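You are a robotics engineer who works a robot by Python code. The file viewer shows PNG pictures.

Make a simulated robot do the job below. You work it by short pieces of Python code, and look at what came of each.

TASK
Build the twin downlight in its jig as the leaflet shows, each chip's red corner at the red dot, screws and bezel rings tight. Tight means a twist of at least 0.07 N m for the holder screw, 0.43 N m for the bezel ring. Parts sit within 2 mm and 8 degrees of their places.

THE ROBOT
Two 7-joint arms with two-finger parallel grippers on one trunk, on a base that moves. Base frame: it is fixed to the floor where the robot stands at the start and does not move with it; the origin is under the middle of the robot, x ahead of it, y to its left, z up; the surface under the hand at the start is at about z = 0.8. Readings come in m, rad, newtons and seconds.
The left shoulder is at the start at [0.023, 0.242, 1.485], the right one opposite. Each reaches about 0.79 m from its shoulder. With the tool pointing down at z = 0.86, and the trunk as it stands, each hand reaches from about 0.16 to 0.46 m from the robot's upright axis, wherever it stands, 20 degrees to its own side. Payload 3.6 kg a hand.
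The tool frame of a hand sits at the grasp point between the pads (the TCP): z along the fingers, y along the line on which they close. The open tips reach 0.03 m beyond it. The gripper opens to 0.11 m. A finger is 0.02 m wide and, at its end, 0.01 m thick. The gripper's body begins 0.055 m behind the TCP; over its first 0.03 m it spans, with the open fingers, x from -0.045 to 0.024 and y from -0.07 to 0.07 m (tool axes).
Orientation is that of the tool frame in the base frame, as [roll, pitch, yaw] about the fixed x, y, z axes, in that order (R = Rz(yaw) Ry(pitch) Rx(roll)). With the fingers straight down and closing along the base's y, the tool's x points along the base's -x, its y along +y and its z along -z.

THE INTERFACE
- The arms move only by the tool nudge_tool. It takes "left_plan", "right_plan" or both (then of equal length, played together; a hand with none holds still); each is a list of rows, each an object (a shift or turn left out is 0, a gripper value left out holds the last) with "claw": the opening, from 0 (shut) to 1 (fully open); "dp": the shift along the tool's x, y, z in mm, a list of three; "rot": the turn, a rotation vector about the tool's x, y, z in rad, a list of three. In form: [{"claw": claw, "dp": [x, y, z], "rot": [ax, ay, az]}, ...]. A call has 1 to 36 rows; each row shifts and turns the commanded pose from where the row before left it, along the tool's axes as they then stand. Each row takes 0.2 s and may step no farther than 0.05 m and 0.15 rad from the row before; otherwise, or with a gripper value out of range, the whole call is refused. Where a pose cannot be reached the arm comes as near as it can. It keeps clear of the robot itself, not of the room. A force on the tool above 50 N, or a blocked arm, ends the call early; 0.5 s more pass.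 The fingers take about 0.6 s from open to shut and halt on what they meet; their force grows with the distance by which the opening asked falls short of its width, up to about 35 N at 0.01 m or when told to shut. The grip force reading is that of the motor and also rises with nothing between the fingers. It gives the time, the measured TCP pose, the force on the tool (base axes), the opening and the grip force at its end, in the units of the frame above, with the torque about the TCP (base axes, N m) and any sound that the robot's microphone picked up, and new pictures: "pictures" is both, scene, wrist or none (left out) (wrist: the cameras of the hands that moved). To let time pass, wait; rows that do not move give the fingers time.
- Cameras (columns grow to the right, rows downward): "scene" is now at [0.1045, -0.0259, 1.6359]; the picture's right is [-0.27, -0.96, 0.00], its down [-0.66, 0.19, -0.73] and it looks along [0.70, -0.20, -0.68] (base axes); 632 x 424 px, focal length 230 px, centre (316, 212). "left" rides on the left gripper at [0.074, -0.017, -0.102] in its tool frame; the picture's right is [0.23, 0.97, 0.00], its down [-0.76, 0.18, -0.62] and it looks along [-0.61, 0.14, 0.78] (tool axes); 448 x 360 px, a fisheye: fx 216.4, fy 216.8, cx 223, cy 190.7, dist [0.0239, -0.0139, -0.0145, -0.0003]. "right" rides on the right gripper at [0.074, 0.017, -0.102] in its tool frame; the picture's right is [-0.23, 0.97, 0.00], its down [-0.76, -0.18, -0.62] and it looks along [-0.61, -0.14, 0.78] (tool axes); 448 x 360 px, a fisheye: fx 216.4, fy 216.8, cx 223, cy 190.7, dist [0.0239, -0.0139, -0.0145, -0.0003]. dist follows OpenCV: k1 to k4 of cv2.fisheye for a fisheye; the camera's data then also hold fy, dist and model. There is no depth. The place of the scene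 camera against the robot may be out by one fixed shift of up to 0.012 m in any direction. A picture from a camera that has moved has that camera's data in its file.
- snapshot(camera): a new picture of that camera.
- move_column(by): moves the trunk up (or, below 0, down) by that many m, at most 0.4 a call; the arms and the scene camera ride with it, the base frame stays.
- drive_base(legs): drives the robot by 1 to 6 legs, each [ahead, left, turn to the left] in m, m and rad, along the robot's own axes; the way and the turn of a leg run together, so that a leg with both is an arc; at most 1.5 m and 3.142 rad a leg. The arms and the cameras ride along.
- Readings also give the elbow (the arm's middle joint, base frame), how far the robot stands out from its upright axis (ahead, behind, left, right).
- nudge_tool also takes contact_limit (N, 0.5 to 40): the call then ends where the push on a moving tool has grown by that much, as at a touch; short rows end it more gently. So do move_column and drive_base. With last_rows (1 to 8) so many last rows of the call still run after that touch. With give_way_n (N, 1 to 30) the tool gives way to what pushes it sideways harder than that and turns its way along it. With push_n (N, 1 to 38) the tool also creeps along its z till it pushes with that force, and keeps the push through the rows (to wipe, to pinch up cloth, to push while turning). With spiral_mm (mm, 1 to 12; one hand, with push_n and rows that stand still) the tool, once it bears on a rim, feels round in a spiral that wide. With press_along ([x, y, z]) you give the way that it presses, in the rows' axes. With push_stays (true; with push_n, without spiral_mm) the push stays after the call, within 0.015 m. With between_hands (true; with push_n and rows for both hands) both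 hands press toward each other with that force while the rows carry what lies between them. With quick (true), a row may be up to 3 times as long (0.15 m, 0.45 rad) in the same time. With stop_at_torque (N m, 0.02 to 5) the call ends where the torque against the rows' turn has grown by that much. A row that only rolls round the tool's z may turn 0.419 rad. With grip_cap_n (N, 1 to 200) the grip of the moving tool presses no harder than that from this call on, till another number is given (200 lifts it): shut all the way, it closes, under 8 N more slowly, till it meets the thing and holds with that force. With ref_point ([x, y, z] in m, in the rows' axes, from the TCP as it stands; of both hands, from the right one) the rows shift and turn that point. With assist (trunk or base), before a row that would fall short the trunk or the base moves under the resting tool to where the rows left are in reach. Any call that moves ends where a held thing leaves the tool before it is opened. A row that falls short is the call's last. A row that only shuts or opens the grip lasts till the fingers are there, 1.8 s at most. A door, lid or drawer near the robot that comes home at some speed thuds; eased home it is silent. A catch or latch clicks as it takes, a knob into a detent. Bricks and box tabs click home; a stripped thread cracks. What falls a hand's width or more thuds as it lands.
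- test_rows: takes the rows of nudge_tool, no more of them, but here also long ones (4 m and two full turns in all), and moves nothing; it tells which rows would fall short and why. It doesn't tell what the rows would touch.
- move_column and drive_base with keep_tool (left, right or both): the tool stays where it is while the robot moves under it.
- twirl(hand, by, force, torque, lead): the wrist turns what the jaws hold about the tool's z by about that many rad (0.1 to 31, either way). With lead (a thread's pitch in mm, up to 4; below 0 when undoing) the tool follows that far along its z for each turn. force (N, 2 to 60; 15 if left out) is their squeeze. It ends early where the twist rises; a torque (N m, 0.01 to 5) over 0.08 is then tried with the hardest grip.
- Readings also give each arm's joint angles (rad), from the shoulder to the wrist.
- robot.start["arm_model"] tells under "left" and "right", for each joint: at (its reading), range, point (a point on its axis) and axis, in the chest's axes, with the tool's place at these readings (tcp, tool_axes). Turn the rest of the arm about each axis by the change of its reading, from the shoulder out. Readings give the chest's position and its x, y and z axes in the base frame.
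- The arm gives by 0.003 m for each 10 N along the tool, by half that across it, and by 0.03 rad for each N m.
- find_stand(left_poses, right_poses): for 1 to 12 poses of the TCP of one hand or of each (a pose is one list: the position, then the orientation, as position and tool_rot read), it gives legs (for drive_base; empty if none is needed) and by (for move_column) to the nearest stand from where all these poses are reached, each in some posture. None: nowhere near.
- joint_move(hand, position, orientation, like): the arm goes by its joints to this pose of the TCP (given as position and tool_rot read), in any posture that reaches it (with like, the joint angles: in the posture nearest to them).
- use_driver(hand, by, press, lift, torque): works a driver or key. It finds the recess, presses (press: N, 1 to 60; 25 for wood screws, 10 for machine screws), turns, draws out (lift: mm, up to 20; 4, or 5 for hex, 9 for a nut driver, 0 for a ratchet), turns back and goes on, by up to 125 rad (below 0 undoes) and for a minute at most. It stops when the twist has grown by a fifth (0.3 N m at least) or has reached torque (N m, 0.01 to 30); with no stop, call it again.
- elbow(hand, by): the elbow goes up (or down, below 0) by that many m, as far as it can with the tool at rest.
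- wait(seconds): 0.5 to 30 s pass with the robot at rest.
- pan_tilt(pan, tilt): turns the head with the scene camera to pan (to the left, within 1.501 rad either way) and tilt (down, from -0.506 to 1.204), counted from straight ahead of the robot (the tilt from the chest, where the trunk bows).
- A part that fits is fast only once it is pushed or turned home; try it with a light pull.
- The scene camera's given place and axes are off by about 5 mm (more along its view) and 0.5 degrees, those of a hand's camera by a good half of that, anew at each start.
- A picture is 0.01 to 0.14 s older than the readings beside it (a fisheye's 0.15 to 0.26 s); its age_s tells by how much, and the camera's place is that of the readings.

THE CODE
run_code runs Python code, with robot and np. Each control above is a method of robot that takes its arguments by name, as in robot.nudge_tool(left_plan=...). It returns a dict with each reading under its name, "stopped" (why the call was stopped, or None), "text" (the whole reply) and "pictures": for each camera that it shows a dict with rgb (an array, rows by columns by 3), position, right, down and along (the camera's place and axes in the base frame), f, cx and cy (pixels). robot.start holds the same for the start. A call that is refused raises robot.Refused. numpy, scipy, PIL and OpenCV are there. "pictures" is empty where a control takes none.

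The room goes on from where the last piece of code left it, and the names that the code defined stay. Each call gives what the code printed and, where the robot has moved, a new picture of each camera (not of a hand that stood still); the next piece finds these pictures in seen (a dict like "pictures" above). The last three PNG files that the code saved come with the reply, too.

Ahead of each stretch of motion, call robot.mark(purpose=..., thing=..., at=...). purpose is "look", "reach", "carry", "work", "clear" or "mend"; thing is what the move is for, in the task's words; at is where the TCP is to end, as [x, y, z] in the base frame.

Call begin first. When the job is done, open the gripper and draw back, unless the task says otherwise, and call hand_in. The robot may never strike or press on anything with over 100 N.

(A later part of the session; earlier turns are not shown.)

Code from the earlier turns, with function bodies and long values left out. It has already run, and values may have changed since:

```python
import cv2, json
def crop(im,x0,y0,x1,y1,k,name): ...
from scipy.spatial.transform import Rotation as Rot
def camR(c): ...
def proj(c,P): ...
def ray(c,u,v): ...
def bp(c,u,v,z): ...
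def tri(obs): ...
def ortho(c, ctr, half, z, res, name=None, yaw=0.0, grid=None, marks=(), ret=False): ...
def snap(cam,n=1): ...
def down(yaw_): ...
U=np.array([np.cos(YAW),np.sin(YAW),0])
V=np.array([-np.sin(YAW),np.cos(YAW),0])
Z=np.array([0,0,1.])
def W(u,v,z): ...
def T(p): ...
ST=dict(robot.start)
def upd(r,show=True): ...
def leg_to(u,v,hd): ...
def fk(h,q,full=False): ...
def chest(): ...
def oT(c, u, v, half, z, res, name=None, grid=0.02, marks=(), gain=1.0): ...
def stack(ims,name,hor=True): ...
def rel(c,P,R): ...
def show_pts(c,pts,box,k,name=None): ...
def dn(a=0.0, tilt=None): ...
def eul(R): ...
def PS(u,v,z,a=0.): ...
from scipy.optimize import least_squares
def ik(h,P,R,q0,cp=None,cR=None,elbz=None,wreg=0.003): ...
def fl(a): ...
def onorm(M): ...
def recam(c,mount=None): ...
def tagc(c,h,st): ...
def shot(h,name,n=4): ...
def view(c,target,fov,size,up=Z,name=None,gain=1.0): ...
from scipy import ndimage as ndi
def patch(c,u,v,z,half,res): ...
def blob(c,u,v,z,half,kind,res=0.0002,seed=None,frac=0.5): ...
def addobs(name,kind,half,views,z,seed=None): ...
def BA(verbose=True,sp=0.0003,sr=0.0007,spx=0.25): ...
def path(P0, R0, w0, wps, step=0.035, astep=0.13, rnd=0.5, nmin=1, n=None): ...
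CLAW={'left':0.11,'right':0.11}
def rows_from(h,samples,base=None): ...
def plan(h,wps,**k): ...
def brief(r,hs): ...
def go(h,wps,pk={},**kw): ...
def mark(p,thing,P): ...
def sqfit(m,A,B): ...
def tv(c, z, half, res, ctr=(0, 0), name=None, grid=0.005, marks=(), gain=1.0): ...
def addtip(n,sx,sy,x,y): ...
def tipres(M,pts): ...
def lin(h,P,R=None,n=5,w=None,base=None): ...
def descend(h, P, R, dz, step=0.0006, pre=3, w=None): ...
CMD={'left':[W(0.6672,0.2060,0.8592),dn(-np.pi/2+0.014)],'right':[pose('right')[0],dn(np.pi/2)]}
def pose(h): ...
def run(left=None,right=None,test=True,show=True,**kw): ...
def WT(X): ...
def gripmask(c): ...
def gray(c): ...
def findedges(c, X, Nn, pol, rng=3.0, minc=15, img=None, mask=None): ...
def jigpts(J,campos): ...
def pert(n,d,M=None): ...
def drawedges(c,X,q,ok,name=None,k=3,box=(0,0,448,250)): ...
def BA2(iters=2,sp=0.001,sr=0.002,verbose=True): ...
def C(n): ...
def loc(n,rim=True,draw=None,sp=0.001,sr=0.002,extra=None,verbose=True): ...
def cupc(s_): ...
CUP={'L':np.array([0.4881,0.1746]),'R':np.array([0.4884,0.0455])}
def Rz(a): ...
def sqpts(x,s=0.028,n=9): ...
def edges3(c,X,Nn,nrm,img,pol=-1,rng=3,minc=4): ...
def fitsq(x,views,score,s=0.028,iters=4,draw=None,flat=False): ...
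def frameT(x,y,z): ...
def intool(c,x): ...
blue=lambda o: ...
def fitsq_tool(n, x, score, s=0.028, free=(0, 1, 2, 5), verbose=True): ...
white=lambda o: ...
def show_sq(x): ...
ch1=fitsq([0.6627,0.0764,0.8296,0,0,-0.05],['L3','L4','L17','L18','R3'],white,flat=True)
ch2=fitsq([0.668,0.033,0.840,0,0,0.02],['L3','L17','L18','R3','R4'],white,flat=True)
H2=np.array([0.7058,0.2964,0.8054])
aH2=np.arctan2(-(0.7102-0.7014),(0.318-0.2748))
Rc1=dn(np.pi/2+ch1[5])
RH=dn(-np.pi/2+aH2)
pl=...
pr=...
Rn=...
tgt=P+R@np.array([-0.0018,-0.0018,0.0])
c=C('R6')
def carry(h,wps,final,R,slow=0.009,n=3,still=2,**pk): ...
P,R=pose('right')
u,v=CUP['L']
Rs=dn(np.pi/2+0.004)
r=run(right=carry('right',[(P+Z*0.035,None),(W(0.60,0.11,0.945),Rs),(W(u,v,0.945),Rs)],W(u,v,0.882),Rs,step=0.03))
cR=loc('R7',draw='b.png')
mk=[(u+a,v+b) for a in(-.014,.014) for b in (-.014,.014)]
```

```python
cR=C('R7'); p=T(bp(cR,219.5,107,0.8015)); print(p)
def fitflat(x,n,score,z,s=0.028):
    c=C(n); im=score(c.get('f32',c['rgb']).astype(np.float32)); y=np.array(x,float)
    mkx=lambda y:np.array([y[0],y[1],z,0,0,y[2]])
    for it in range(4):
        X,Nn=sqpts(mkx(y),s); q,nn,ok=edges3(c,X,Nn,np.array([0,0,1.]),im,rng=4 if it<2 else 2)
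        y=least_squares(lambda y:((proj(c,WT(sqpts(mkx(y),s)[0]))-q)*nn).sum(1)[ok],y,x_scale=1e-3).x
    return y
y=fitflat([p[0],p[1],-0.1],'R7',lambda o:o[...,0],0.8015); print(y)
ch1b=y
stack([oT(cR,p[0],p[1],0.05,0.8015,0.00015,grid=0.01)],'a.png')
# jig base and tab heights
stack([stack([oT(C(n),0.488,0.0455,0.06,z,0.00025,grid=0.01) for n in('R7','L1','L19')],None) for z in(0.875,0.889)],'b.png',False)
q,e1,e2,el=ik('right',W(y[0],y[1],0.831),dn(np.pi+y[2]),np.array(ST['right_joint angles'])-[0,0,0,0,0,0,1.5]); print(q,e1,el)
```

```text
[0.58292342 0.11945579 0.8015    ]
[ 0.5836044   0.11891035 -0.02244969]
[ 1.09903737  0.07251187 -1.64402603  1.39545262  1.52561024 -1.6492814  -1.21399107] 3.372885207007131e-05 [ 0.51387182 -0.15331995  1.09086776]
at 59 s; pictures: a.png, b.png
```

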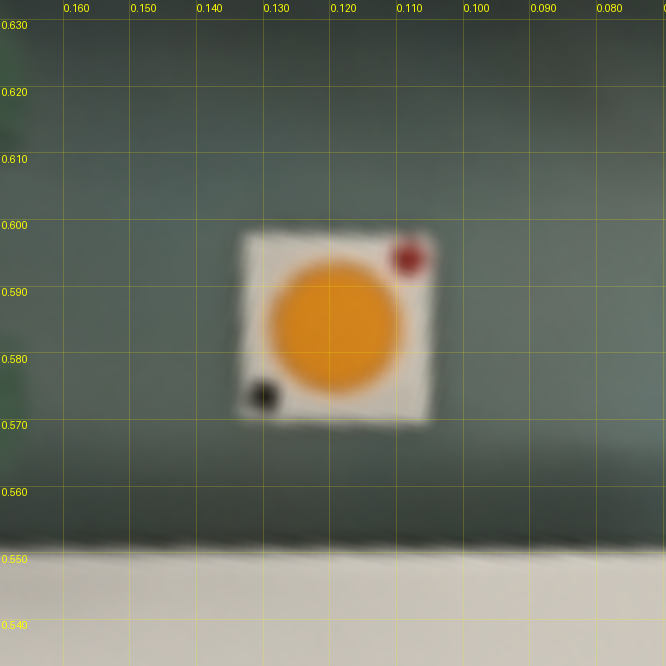

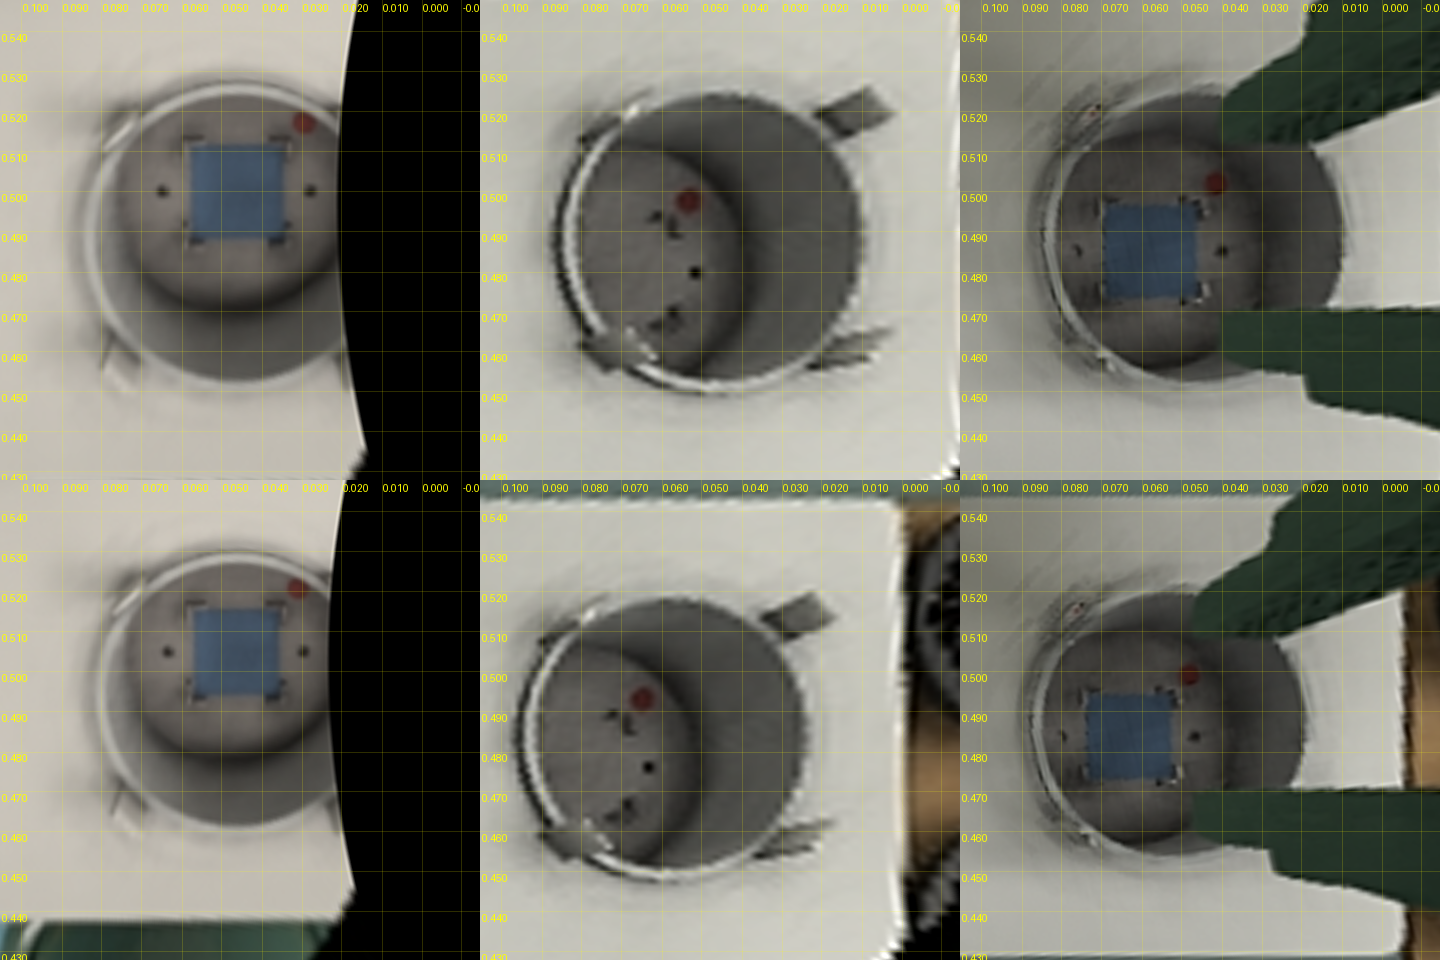

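```python
Rg=dn(np.pi+ch1b[2])
mark('mend','chip 1',W(ch1b[0],ch1b[1],0.831))
rows=plan('right',[(W(0.586,0.119,0.925),Rg,0.038),(W(ch1b[0],ch1b[1],0.843),Rg,0.038)],step=0.025)+[{},{}]
r=run(right=rows)
shot('right','R8',6); c=C('R8'); x=fitsq_tool('R8',[0,0,.0415,0,0,0],lambda o:o[...,0],free=(0,1,5))
x=fitsq_tool('R8',[0,0,.0415,0,0,0],lambda o:o[...,0])
tv(c,0.0415,(0.03,0.04),0.0001,name='a.png',gain=1.5)
```

```text
t 62.6 stopped: None
  right T [0.5861 0.1184 0.843 ] a 3.114 zaxis [ 0.004  0.002 -1.   ] F [-0.3  0.  -0.1] M [-0.03  0.01  0.  ] w 0.038 g 0.0 
     q [1.014, 0.08, -1.494, 1.422, 1.491, -1.803, -1.197] elb [ 0.5  -0.16  1.07]
  >> left_mean force : [-0.11, 0.03, 0.53]
  >> right_mean force : [0.34, -0.04, -0.69]
  >> right joints allow a turn about the tool's z of : [4.189, -1.745]
   cmd [0.5836 0.1189 0.843 ] meas-cmd mm [ 2.5 -0.5  0. ]
R8 in tool mm [-3.35 -0.85 41.5 ] rot [ 0.     0.    -0.006] n 36 res 0.14
R8 in tool mm [-2.99 -0.75 40.8 ] rot [ 0.     0.    -0.006] n 36 res 0.10
at 63 s; pictures: scene, right, a.png
```

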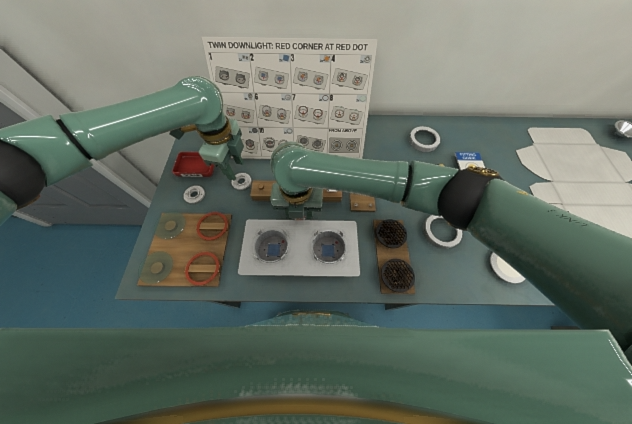

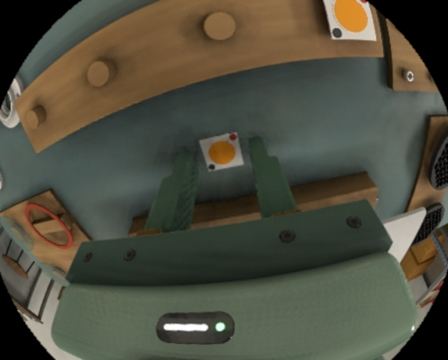

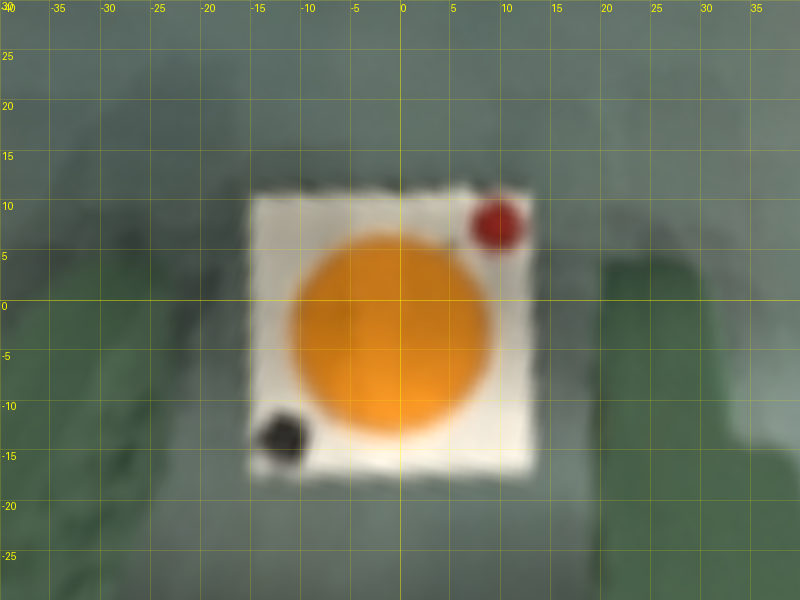

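```python
P,R=pose('right')
tgt=P+R@np.array([-0.0029,-0.0008,0.0]); tgt[2]=0.8335
r=run(right=descend('right',tgt,R,0.008,step=0.0006,pre=4,w=0.036),contact_limit=3.0)
shot('right','R9',6); c=C('R9'); x=fitsq_tool('R9',[0,0,.03,0,0,0],lambda o:o[...,0],free=(0,1,5)); x=fitsq_tool('R9',[0,0,.03,0,0,0],lambda o:o[...,0])
tv(c,0.03,(0.03,0.04),0.0001,name='a.png',gain=1.5)
```

```text
t 65.7 stopped: stopped in row 13 (right hand): the force on the tool changed by as much as was asked; the commanded pose now lies on the row's line, as far along as the tool got
  right T [0.5818 0.1193 0.8306] a 3.114 zaxis [ 0.004  0.    -1.   ] F [1.8 0.1 1.1] M [-0.04 -0.    0.03] w 0.0366 g 0.1 
     q [0.991, 0.075, -1.504, 1.403, 1.457, -1.775, -1.213] elb [ 0.49 -0.15  1.06]
  >> right joints allow a turn about the tool's z of : [4.363, -1.745]
  >> stopped in row 13 (right hand) : the force on the tool changed by as much as was asked; the commanded pose now lies on the row's line, as far along as the tool got
   cmd [0.5807 0.1198 0.8306] meas-cmd mm [ 1.  -0.5  0. ]
R9 in tool mm [ 1.09 -0.43 30.  ] rot [ 0.     0.    -0.001] n 36 res 0.29
R9 in tool mm [ 1.79 -0.25 28.67] rot [ 0.     0.    -0.001] n 36 res 0.14
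at 66 s; pictures: scene, right, a.png
```

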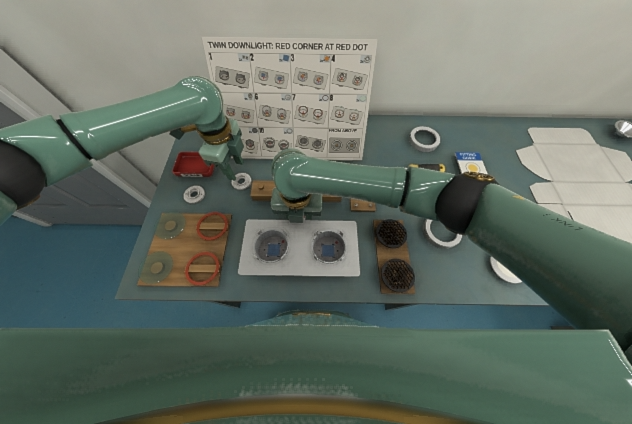

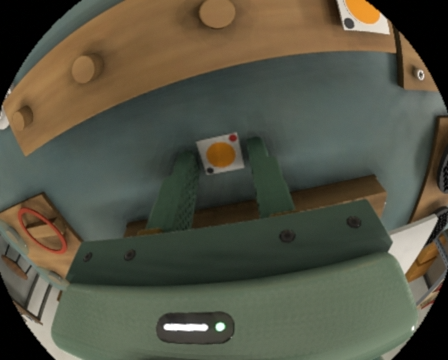

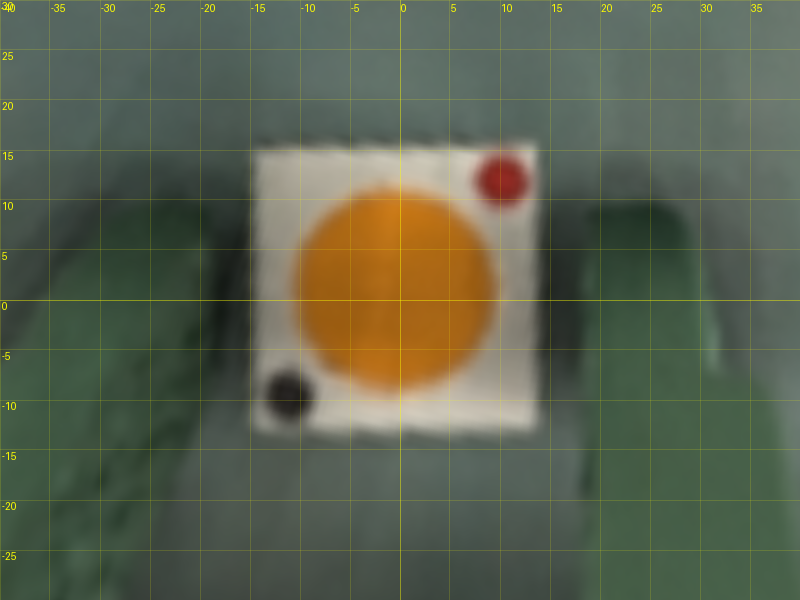

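```python
P,R=pose('right')
r=run(right=[{'dp':[0.3,0,0.8]},{'claw':0.0},{}],grip_cap_n=7,test=False)
shot('right','R10',6)
P,R=pose('right')
r=run(right=rows_from('right',lin('right',P+Z*0.009,R,4))+[{},{},{}])
shot('right','R11',6)
def discfit(n,z=0.03):
    c=C(n); res=0.0001; X,Y=np.meshgrid(np.arange(-.016,.016,res),np.arange(-.016,.016,res),indexing='ij')
    uv=proj(c,c['P']+np.stack([X,Y,np.full_like(X,z)],-1)@c['R'].T).astype(np.float32); o=cv2.remap(c['f32'],uv[...,0],uv[...,1],cv2.INTER_CUBIC)
    s_=(o[...,0]-o[...,2])/(o[...,0]+o[...,2]+1); m=s_>0.42; lab,k=ndi.label(ndi.binary_opening(m,iterations=8)); m=lab==lab[160,160]
    e=cv2.fitEllipse(max(cv2.findContours(m.astype(np.uint8),cv2.RETR_EXTERNAL,cv2.CHAIN_APPROX_NONE)[0],key=len))
    print(n,'disc',np.round([X[m].mean()*1e3,Y[m].mean()*1e3],2),'sd x,y *4',np.round([X[m].std()*4e3,Y[m].std()*4e3],2))
    return np.array([X[m].mean(),Y[m].mean(),z])
for n in('R6','R9','R10','R11'): discfit(n)
stack([tv(C(n),0.03,(0.025,0.03),0.0001,gain=1.5) for n in('R10','R11')],'a.png')
```

```text
t 67.1 stopped: None
  right T [0.5832 0.1201 0.8298] a 3.114 zaxis [ 0.008 -0.001 -1.   ] F [ 0.5 -0.2  1.5] M [ 0.02  0.02 -0.02] w 0.0271 g 9.5 
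     q [0.991, 0.073, -1.506, 1.405, 1.452, -1.775, -1.208] elb [ 0.49 -0.15  1.06]
  >> left_mean force : [0.23, 0.19, -0.23]
  >> right_mean force : [-0.14, -0.27, 1.97]
  >> right joints allow a turn about the tool's z of : [4.363, -1.745]
   cmd [0.581  0.1198 0.8298] meas-cmd mm [2.2 0.4 0. ]
t 68.6 stopped: None
  right T [0.582  0.12   0.8374] a 3.114 zaxis [ 0.008 -0.001 -1.   ] F [ 0.2 -0.9  0.4] M [0.01 0.   0.03] w 0.0271 g 9.2 
     q [1.004, 0.08, -1.503, 1.431, 1.473, -1.798, -1.187] elb [ 0.5  -0.16  1.07]
  >> left_mean force : [0.8, -0.21, 0.39]
  >> right_mean force : [0.02, 0.13, -0.08]
  >> right joints allow a turn about the tool's z of : [4.189, -1.745]
   cmd [0.581  0.1198 0.8388] meas-cmd mm [ 0.9  0.2 -1.4]
R6 disc [0.21 0.37] sd x,y *4 [19.49 19.58]
R9 disc [ 1.   -0.52] sd x,y *4 [19.33 19.49]
R10 disc [ 0.93 -0.09] sd x,y *4 [19.31 19.56]
R11 disc [ 0.93 -0.1 ] sd x,y *4 [19.32 19.55]
at 69 s; pictures: scene, right, a.png
```

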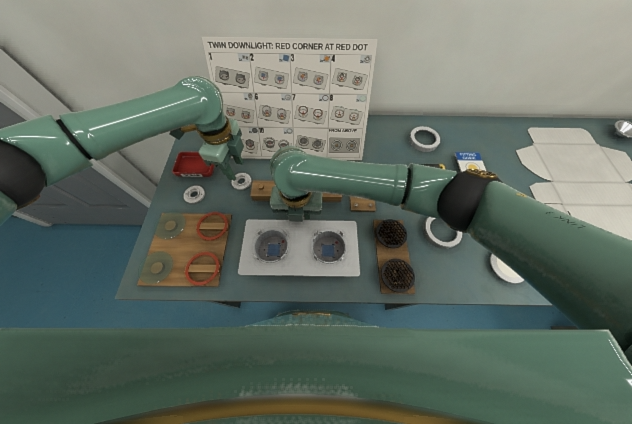

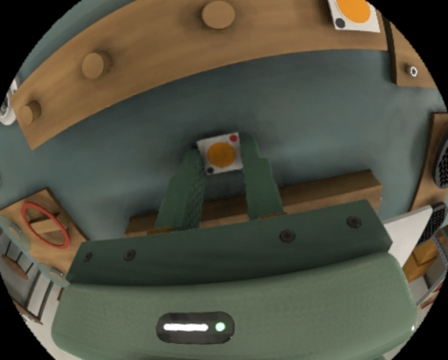

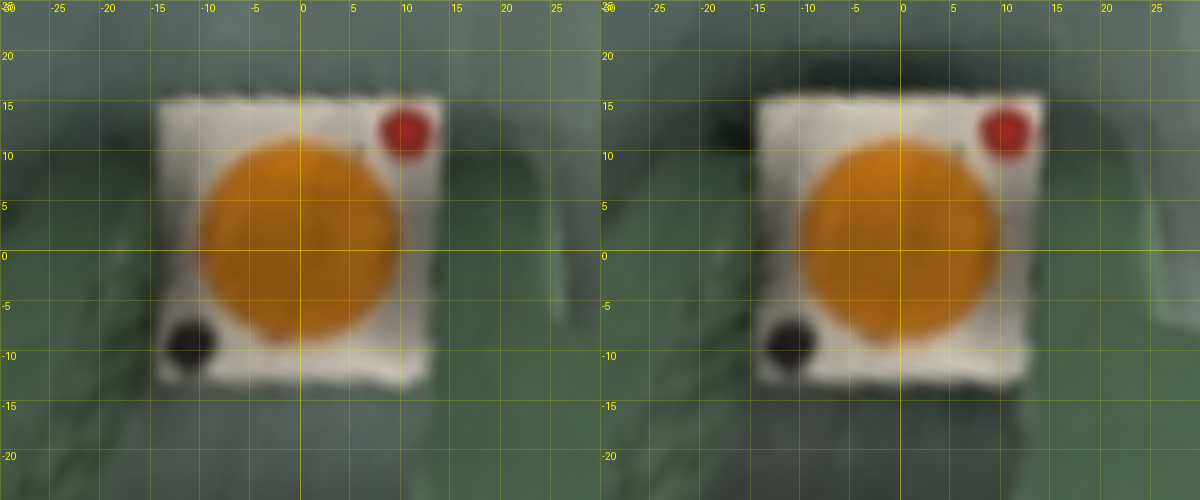

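```python
P,R=pose('right'); u,v=CUP['L']; Rs=dn(np.pi+0.008); cin=np.array([0.0014,-0.0001,0.0295])
fin=W(u-0.0014-0.001,v,0.882)
mark('carry','chip 1',W(u,v,0.876))
r=run(right=carry('right',[(W(0.580,0.122,0.925),None),(W(0.545,0.142,0.94),Rs),(fin+Z*0.058,Rs)],fin,Rs,step=0.02))
shot('right','R12',8); cR=loc('R12',draw='b.png'); discfit('R12')
print('chip at',T(cR['P']+cR['R']@cin),CUP['L'])
stack([tv(cR,0.03,(0.03,0.03),0.0001,gain=1.6),oT(cR,u,v,0.03,0.8435,0.0001,grid=0.01,gain=2.5,marks=mk)],'a.png')
```

```text
t 72.5 stopped: None
  right T [0.4879 0.1761 0.8823] a -3.139 zaxis [ 0.005  0.005 -1.   ] F [ 0.3 -1.1 -0.7] M [-0.04 -0.    0.  ] w 0.0271 g 8.6 
     q [1.061, -0.051, -1.628, 1.642, 1.595, -1.936, -0.801] elb [ 0.5  -0.12  1.08]
  >> left_mean force : [0.22, 0.05, -0.06]
  >> right_mean force : [0.12, 0.16, -0.43]
  >> right joints allow a turn about the tool's z of : [3.665, -2.094]
   cmd [0.4857 0.1746 0.882 ] meas-cmd mm [2.2 1.5 0.3]
R12 true TCP [0.4884 0.1745 0.8818] +- [0.04 0.09 0.09] corr [ 0.5 -1.6 -0.5  1.7  2.1  0.6] zaxis [ 0.0029  0.0063 -1.    ] a -3.1380 n 124 res 0.25
R12 disc [ 0.96 -0.14] sd x,y *4 [19.21 19.44]
chip at [0.48989917 0.17482351 0.85230473] [0.4881 0.1746]
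at 73 s; pictures: scene, right, b.png, a.png
```

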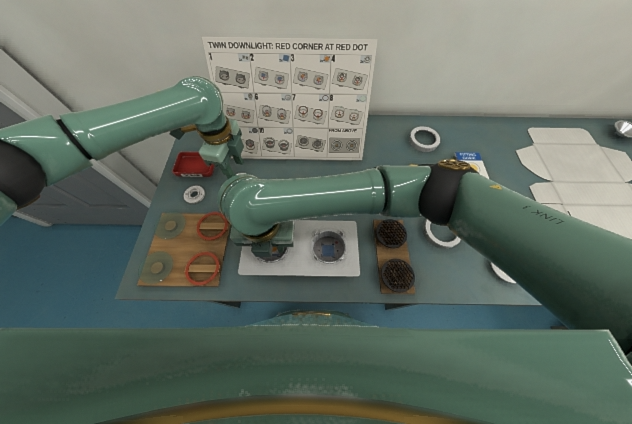

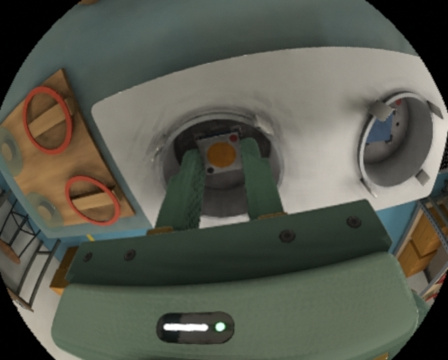

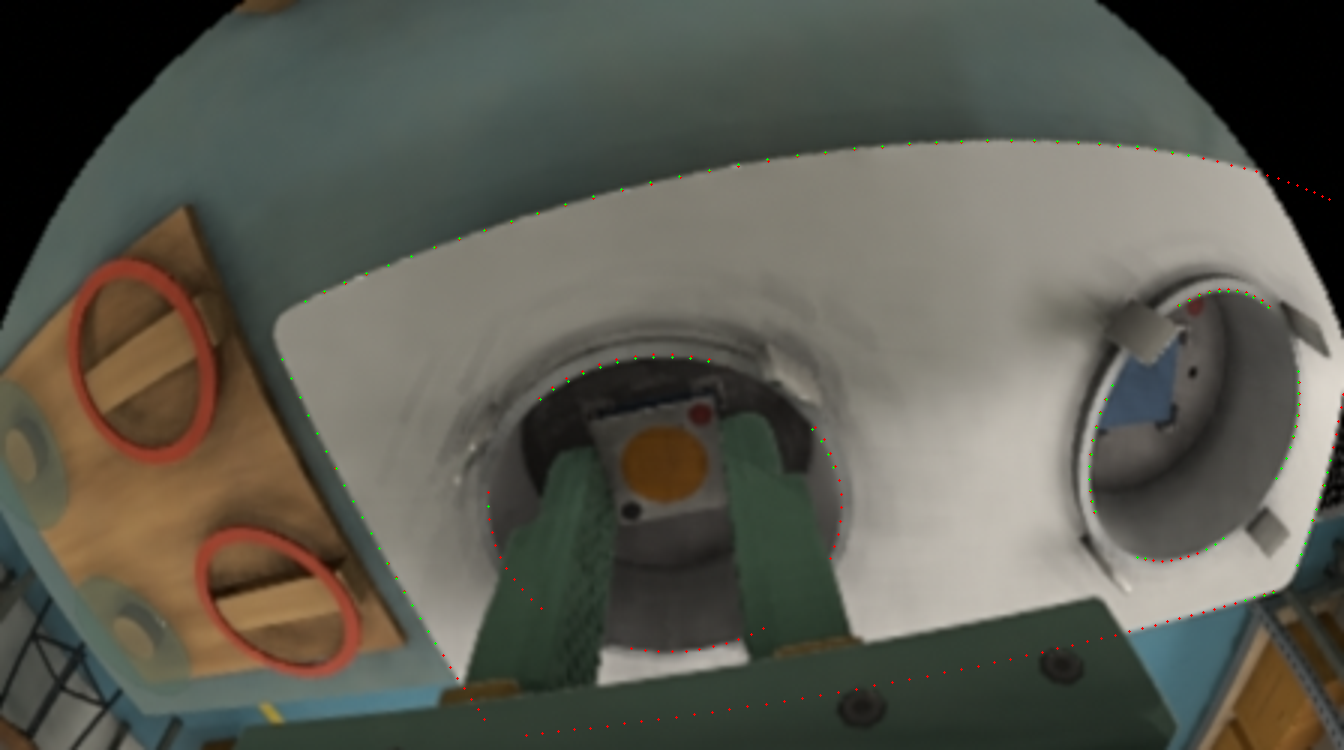

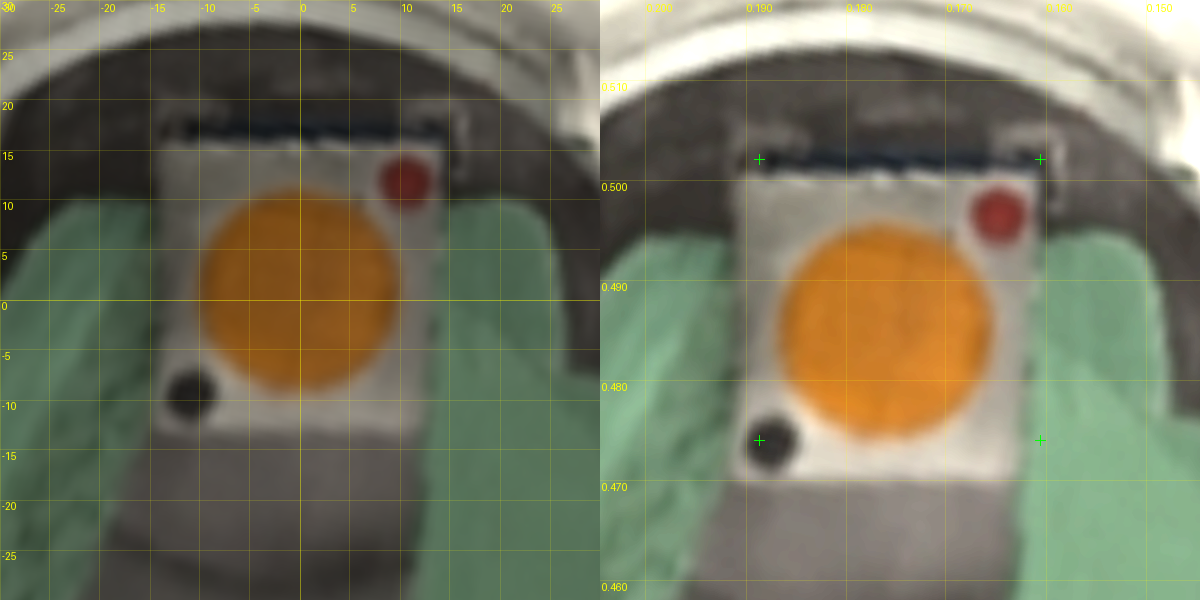

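```python
P,R=pose('right')
r=run(right=descend('right',P+W(-0.0008,-0.0002,-0.003),R,0.005,step=0.0005,pre=3),contact_limit=1.8)
shot('right','R13',8); cR=loc('R13'); discfit('R13')
print('chip at',T(cR['P']+cR['R']@cin),CUP['L'])
stack([tv(cR,0.03,(0.03,0.03),0.0001,gain=1.6),oT(cR,u,v,0.03,0.8455,0.0001,grid=0.01,gain=2.5,marks=mk)],'a.png')
```

```text
t 75.1 stopped: stopped in row 10 (right hand): the force on the tool changed by as much as was asked; the commanded pose now lies on the row's line, as far along as the tool got
  right T [0.4873 0.1749 0.8756] a -3.139 zaxis [ 0.005  0.005 -1.   ] F [-0.3 -0.4  1.4] M [-0.02  0.01 -0.05] w 0.0271 g 9.7 
     q [1.049, -0.049, -1.634, 1.632, 1.576, -1.923, -0.812] elb [ 0.5  -0.12  1.08]
  >> right joints allow a turn about the tool's z of : [3.84, -2.094]
  >> stopped in row 10 (right hand) : the force on the tool changed by as much as was asked; the commanded pose now lies on the row's line, as far along as the tool got
   cmd [0.4849 0.1744 0.8756] meas-cmd mm [2.4 0.5 0. ]
R13 true TCP [0.4876 0.1745 0.8759] +- [0.04 0.09 0.09] corr [ 0.4 -0.3  0.3  0.7  1.4  1.3] zaxis [ 0.0036  0.0053 -1.    ] a -3.1373 n 114 res 0.24
R13 disc [ 0.97 -0.15] sd x,y *4 [19.18 19.32]
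chip at [0.48913918 0.17480793 0.84636041] [0.4881 0.1746]
at 75 s; pictures: scene, right, a.png
```

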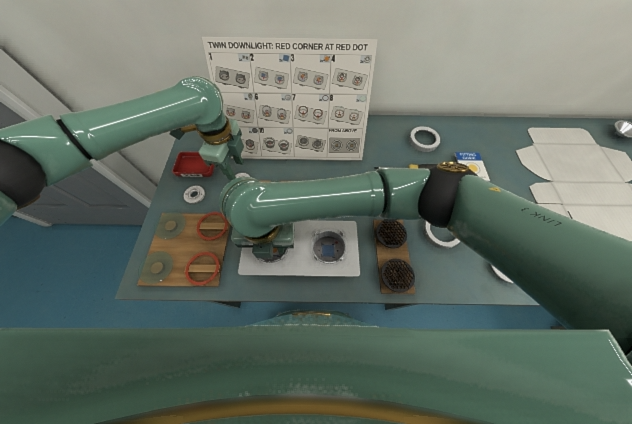

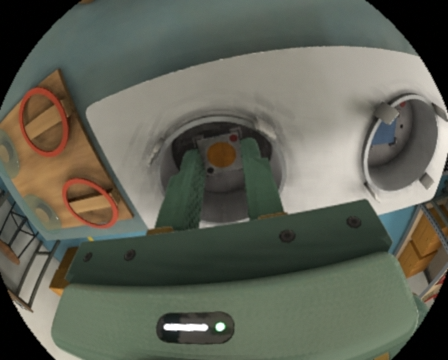

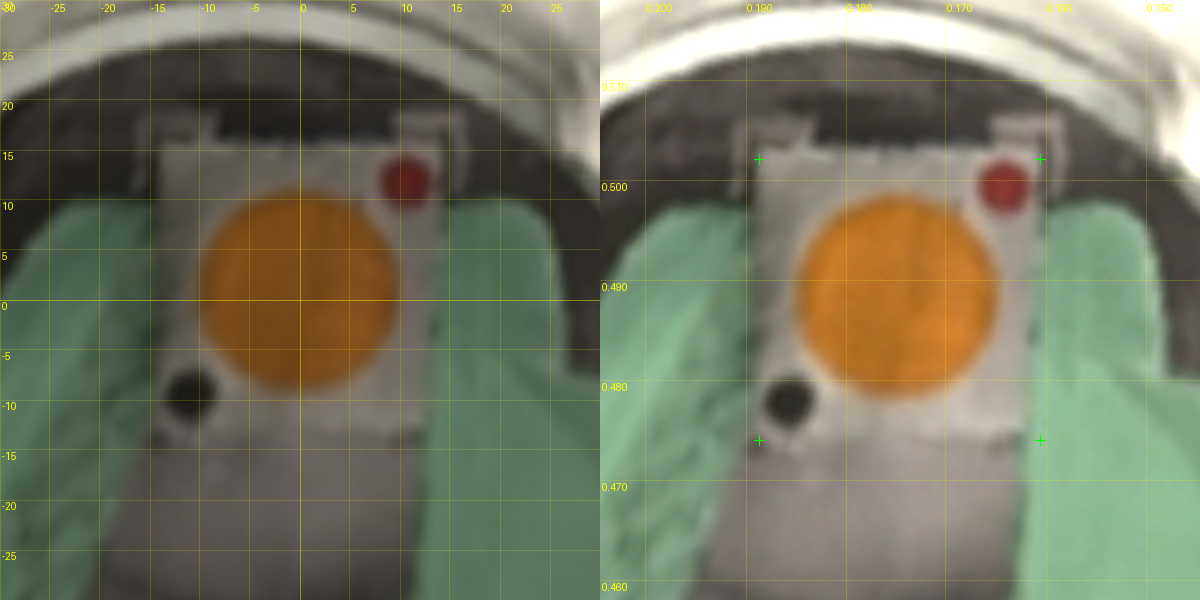

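```python
P,R=pose('right')
r=run(right=rows_from('right',lin('right',P+W(-0.0007,-0.0001,0.0),R,1))+[{},{},{}])
shot('right','R14',8); cR=loc('R14'); discfit('R14')
print('chip at',T(cR['P']+cR['R']@cin),CUP['L'])
stack([oT(cR,u,v,0.03,0.8458,0.0001,grid=0.01,gain=2.5,marks=mk)],'a.png')
```

```text
t 76.0 stopped: None
  right T [0.4876 0.1732 0.8762] a -3.139 zaxis [ 0.005  0.005 -1.   ] F [0.3 0.9 0.4] M [-0.02 -0.01 -0.05] w 0.0271 g 8.9 
     q [1.049, -0.045, -1.635, 1.637, 1.576, -1.925, -0.81] elb [ 0.5  -0.11  1.08]
  >> left_mean force : [0.18, -0.11, 0.06]
  >> right_mean force : [0.02, 0.21, 1.3]
  >> right joints allow a turn about the tool's z of : [3.84, -2.094]
   cmd [0.4842 0.1743 0.8756] meas-cmd mm [ 3.4 -1.1  0.6]
R14 true TCP [0.4869 0.1733 0.8759] +- [0.04 0.09 0.08] corr [-0.6  0.2 -0.3  1.1  1.4  0.9] zaxis [ 0.0035  0.0057 -1.    ] a -3.1377 n 118 res 0.22
R14 disc [ 0.97 -0.16] sd x,y *4 [19.13 19.33]
chip at [0.48844832 0.1736128  0.8463863 ] [0.4881 0.1746]
at 76 s; pictures: scene, a.png
```

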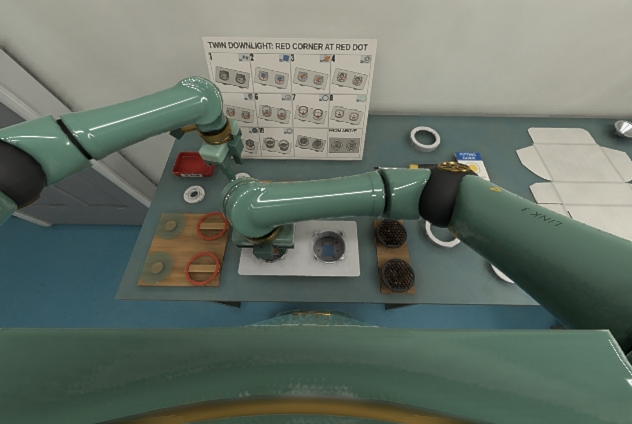

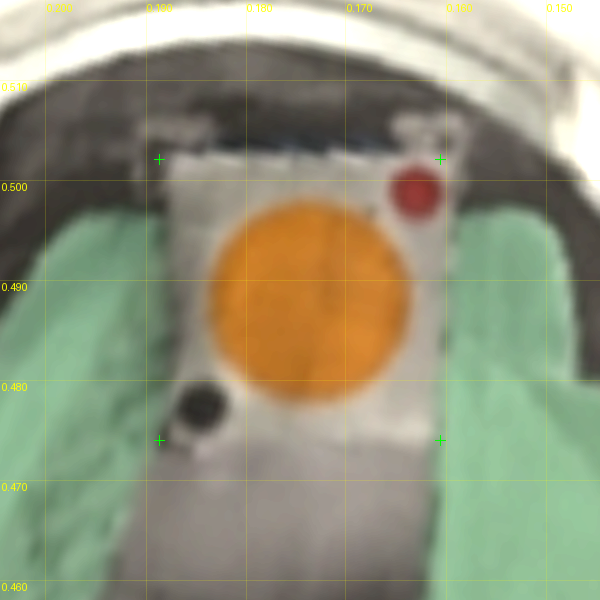

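```python
P,R=pose('right')
r=run(right=rows_from('right',lin('right',P+W(0.0,0.0006,0.0),R,1))+[{},{},{}])
shot('right','R15',8); cR=loc('R15'); discfit('R15')
print('chip at',T(cR['P']+cR['R']@cin),CUP['L'])
stack([oT(cR,u,v,0.03,0.8458,0.0001,grid=0.01,gain=2.5,marks=mk)],'a.png')
```

```text
t 76.9 stopped: None
  right T [0.4861 0.1752 0.8758] a -3.139 zaxis [ 0.005  0.005 -1.   ] F [ 0.1 -1.3  0.8] M [-0.03  0.01 -0.01] w 0.0271 g 9.2 
     q [1.049, -0.051, -1.635, 1.635, 1.576, -1.925, -0.808] elb [ 0.5  -0.12  1.08]
  >> left_mean force : [-0.06, 0.01, -0.04]
  >> right_mean force : [0.25, -0.23, 1.45]
  >> right joints allow a turn about the tool's z of : [3.84, -2.094]
   cmd [0.4842 0.1749 0.8756] meas-cmd mm [1.9 0.3 0.2]
R15 true TCP [0.4863 0.1745 0.8759] +- [0.04 0.08 0.08] corr [ 0.2 -0.8  0.1  1.1  1.7  0.9] zaxis [ 0.0033  0.0058 -1.    ] a -3.1377 n 115 res 0.24
R15 disc [ 0.96 -0.15] sd x,y *4 [19.18 19.33]
chip at [0.48777516 0.17474341 0.84639974] [0.4881 0.1746]
at 77 s; pictures: scene, a.png
```

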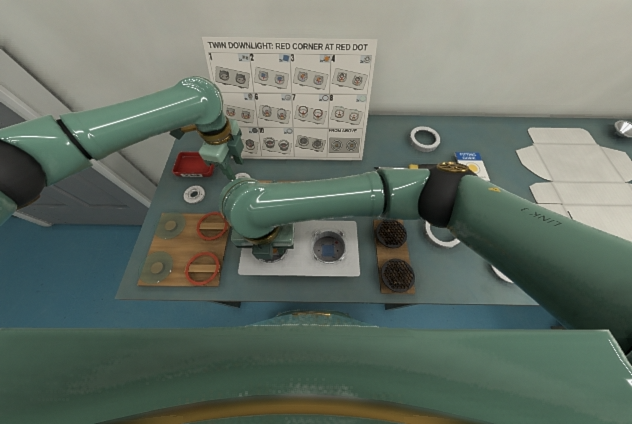

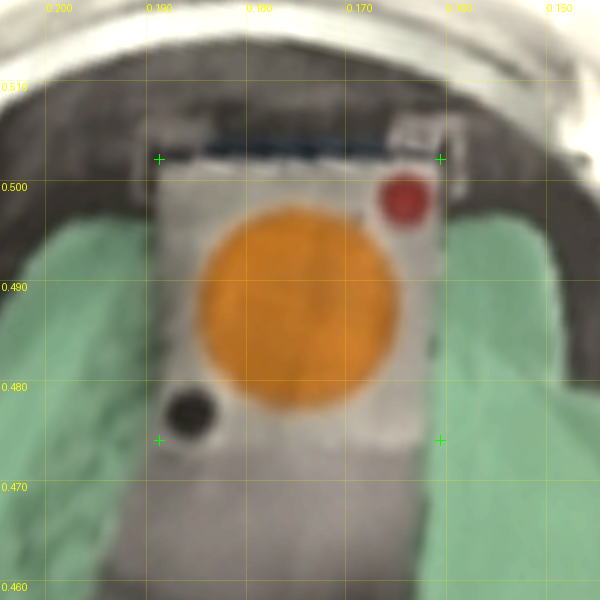

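```python
CMD['right'][0]=CMD['right'][0]+W(0.002,-0.0002,0)
P,R=pose('right')
mark('clear','chip 1',P+Z*0.06)
r=run(right=[{'claw':0.033/0.11},{}]+plan('right',[(P+Z*0.06,None)],step=0.025)+[{}])
shot('right','R16',8); cR=loc('R16')
oT(cR,u,v,0.03,0.8438,0.00008,grid=0.01,gain=1.8,marks=mk,name='a.png')
```

```text
t 78.7 stopped: None
  right T [0.4853 0.1755 0.9369] a -3.140 zaxis [ 0.006  0.007 -1.   ] F [ 0.1 -1.4  0.5] M [0.02 0.01 0.  ] w 0.0335 g 0.0 
     q [1.192, -0.058, -1.606, 1.745, 1.77, -2.012, -0.67] elb [ 0.53 -0.11  1.12]
  >> right joints allow a turn about the tool's z of : [3.84, -2.443]
   cmd [0.4862 0.1747 0.9356] meas-cmd mm [-0.9  0.8  1.3]
R16 true TCP [0.4867 0.1748 0.9301] +- [0.1  0.11 0.1 ] corr [ 1.4 -0.7 -6.8  1.1 -1.3 -0.1] zaxis [ 0.0073  0.0077 -0.9999] a -3.1397 n 191 res 0.21
at 79 s; pictures: scene, right, a.png
```

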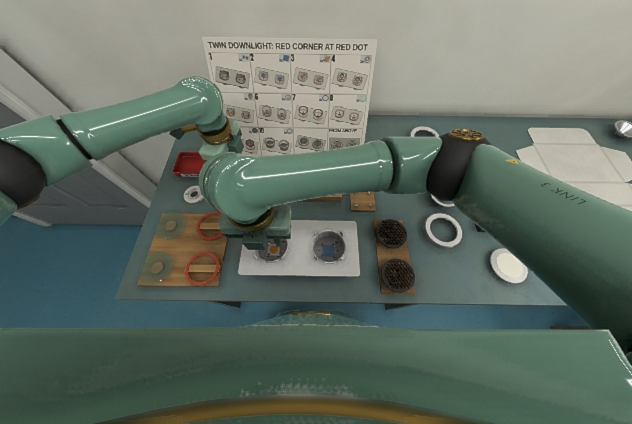

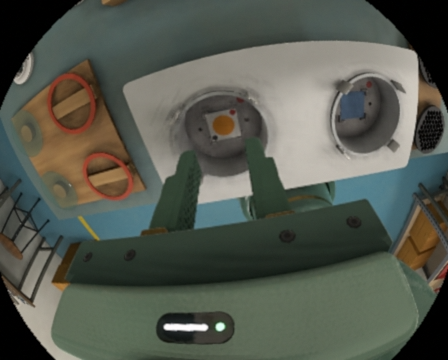

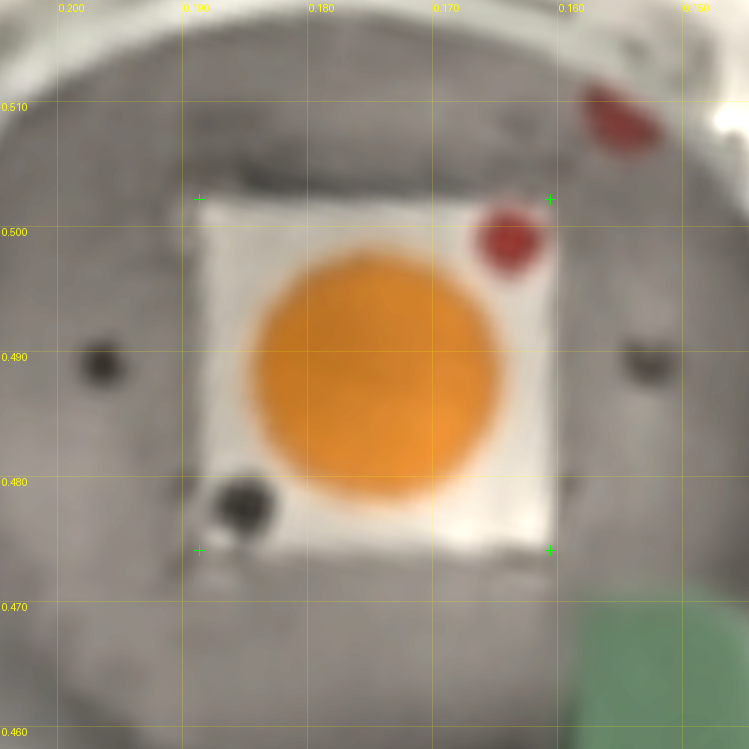

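```python
Rg=dn(np.pi+0.005+ch2[5])
mark('reach','chip 2',W(ch2[0],ch2[1],0.868))
r=run(right=carry('right',[(W(0.56,0.12,0.945),None,0.038),(W(ch2[0]-0.01,ch2[1]+0.005,0.92),Rg,0.038)],W(ch2[0]-0.001,ch2[1],0.877),Rg,slow=0.012,step=0.03))
shot('right','R17',6); c=C('R17'); x=fitsq_tool('R17',[0,0,.037,0,0,0],white,free=(0,1,5)); x=fitsq_tool('R17',[0,0,.037,0,0,0],white)
discfit('R17',0.037)
print(c['R'].T@(W(*ch2[:3])-c['P'])*1e3)
tv(c,0.037,(0.03,0.04),0.0001,name='a.png',gain=1.5)
```

```text
t 82.0 stopped: None
  right T [0.6673 0.033  0.8794] a -3.140 zaxis [ 0.006  0.002 -1.   ] F [ 0.6  0.3 -0.1] M [-0.02 -0.02  0.  ] w 0.0384 g 0.0 
     q [1.093, 0.262, -1.363, 1.395, 1.599, -1.827, -1.468] elb [ 0.52 -0.21  1.1 ]
  >> left_mean force : [0.16, 0.15, -0.16]
  >> right_mean force : [-0.29, -0.11, 0.08]
  >> right joints allow a turn about the tool's z of : [4.363, -1.396]
   cmd [0.6672 0.0331 0.877 ] meas-cmd mm [ 0.  -0.1  2.4]
R17 in tool mm [ 1.23 -0.69 37.  ] rot [0.    0.    0.004] n 36 res 0.28
R17 in tool mm [ 2.01 -0.46 35.42] rot [0.    0.    0.006] n 36 res 0.24
R17 disc [ 0.78 -0.73] sd x,y *4 [19.16 19.19]
[ 0.74686673 -0.06166759 39.72398761]
at 82 s; pictures: scene, right, a.png
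```

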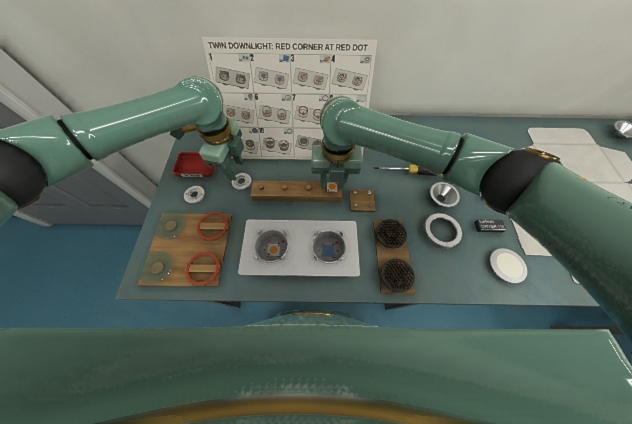

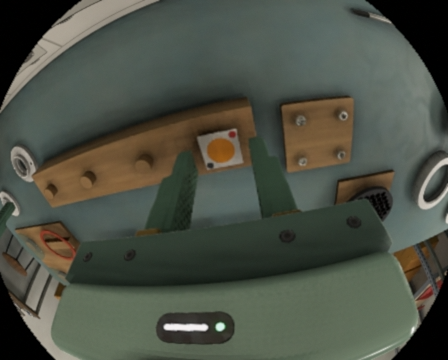

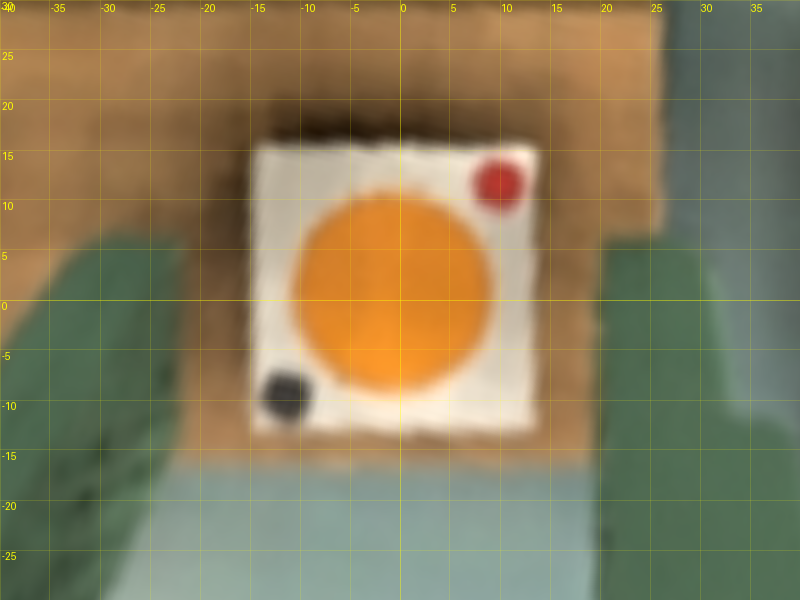

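```python
def dots(n,z):
    c=C(n); res=0.0001; X,Y=np.meshgrid(np.arange(-.02,.02,res),np.arange(-.02,.02,res),indexing='ij')
    uv=proj(c,c['P']+np.stack([X,Y,np.full_like(X,z)],-1)@c['R'].T).astype(np.float32); o=cv2.remap(c['f32'],uv[...,0],uv[...,1],cv2.INTER_CUBIC)
    g=ndi.gaussian_filter(o[...,1],3); out=[]
    for s_ in(1,-1):
        p=np.array([0.001+s_*0.0106,s_*0.0106])
        for it in range(6):
            r=np.hypot(X-p[0],Y-p[1]); lo=g[r<0.002].min(); hi=np.percentile(g[r<0.0036],75); w=np.clip((0.5*(lo+hi)-g),0,None)*(r<0.0033); p=np.array([(w*X).sum(),(w*Y).sum()])/w.sum()
        out.append(p)
    d=np.linalg.norm(out[0]-out[1]); print(n,'mid',np.round((out[0]+out[1])*500,2),'spacing %.2f'%(d*1e3)); return d
d0=dots('R11',0.03); dots('R9',0.03); d1=dots('R17',0.037); print('z est',(37+101.6)*d0/d1*(29.5+101.6)/(30+101.6)-101.6)
P,R=pose('right')
r=run(right=rows_from('right',lin('right',P+R@np.array([0.001,-0.0005,0.0093]),R,4))+[{},{},{}])
shot('right','R18',6); d1=dots('R18',0.028); print('z est',(28+101.6)*d0/d1*(29.5+101.6)/(30+101.6)-101.6); x=fitsq_tool('R18',[0,0,.028,0,0,0],white)
tv(C('R18'),0.028,(0.03,0.04),0.0001,name='a.png',gain=1.5)
```

```text
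R11 mid [ 0.98 -0.24] spacing 30.35
R9 mid [ 1.05 -0.44] spacing 30.31
R17 mid [ 0.83 -0.69] spacing 30.04
z est 37.89178026348728
t 83.4 stopped: None
  right T [0.6678 0.0332 0.8697] a -3.140 zaxis [ 0.006  0.002 -1.   ] F [-0.   0.7 -0.9] M [ 0.   -0.01 -0.02] w 0.0384 g 0.1 
     q [1.08, 0.255, -1.365, 1.372, 1.576, -1.806, -1.489] elb [ 0.51 -0.21  1.1 ]
  >> left_mean force : [-0.33, 0.27, 0.04]
  >> right_mean force : [-0.16, -0.17, -0.36]
  >> right joints allow a turn about the tool's z of : [4.363, -1.396]
   cmd [0.6682 0.0337 0.8677] meas-cmd mm [-0.4 -0.5  2. ]
R18 mid [ 0.18 -0.39] spacing 30.19
z est 28.19395393167872
R18 in tool mm [ 1.14 -0.13 26.98] rot [0.    0.    0.007] n 35 res 0.17
at 83 s; pictures: scene, right, a.png
```

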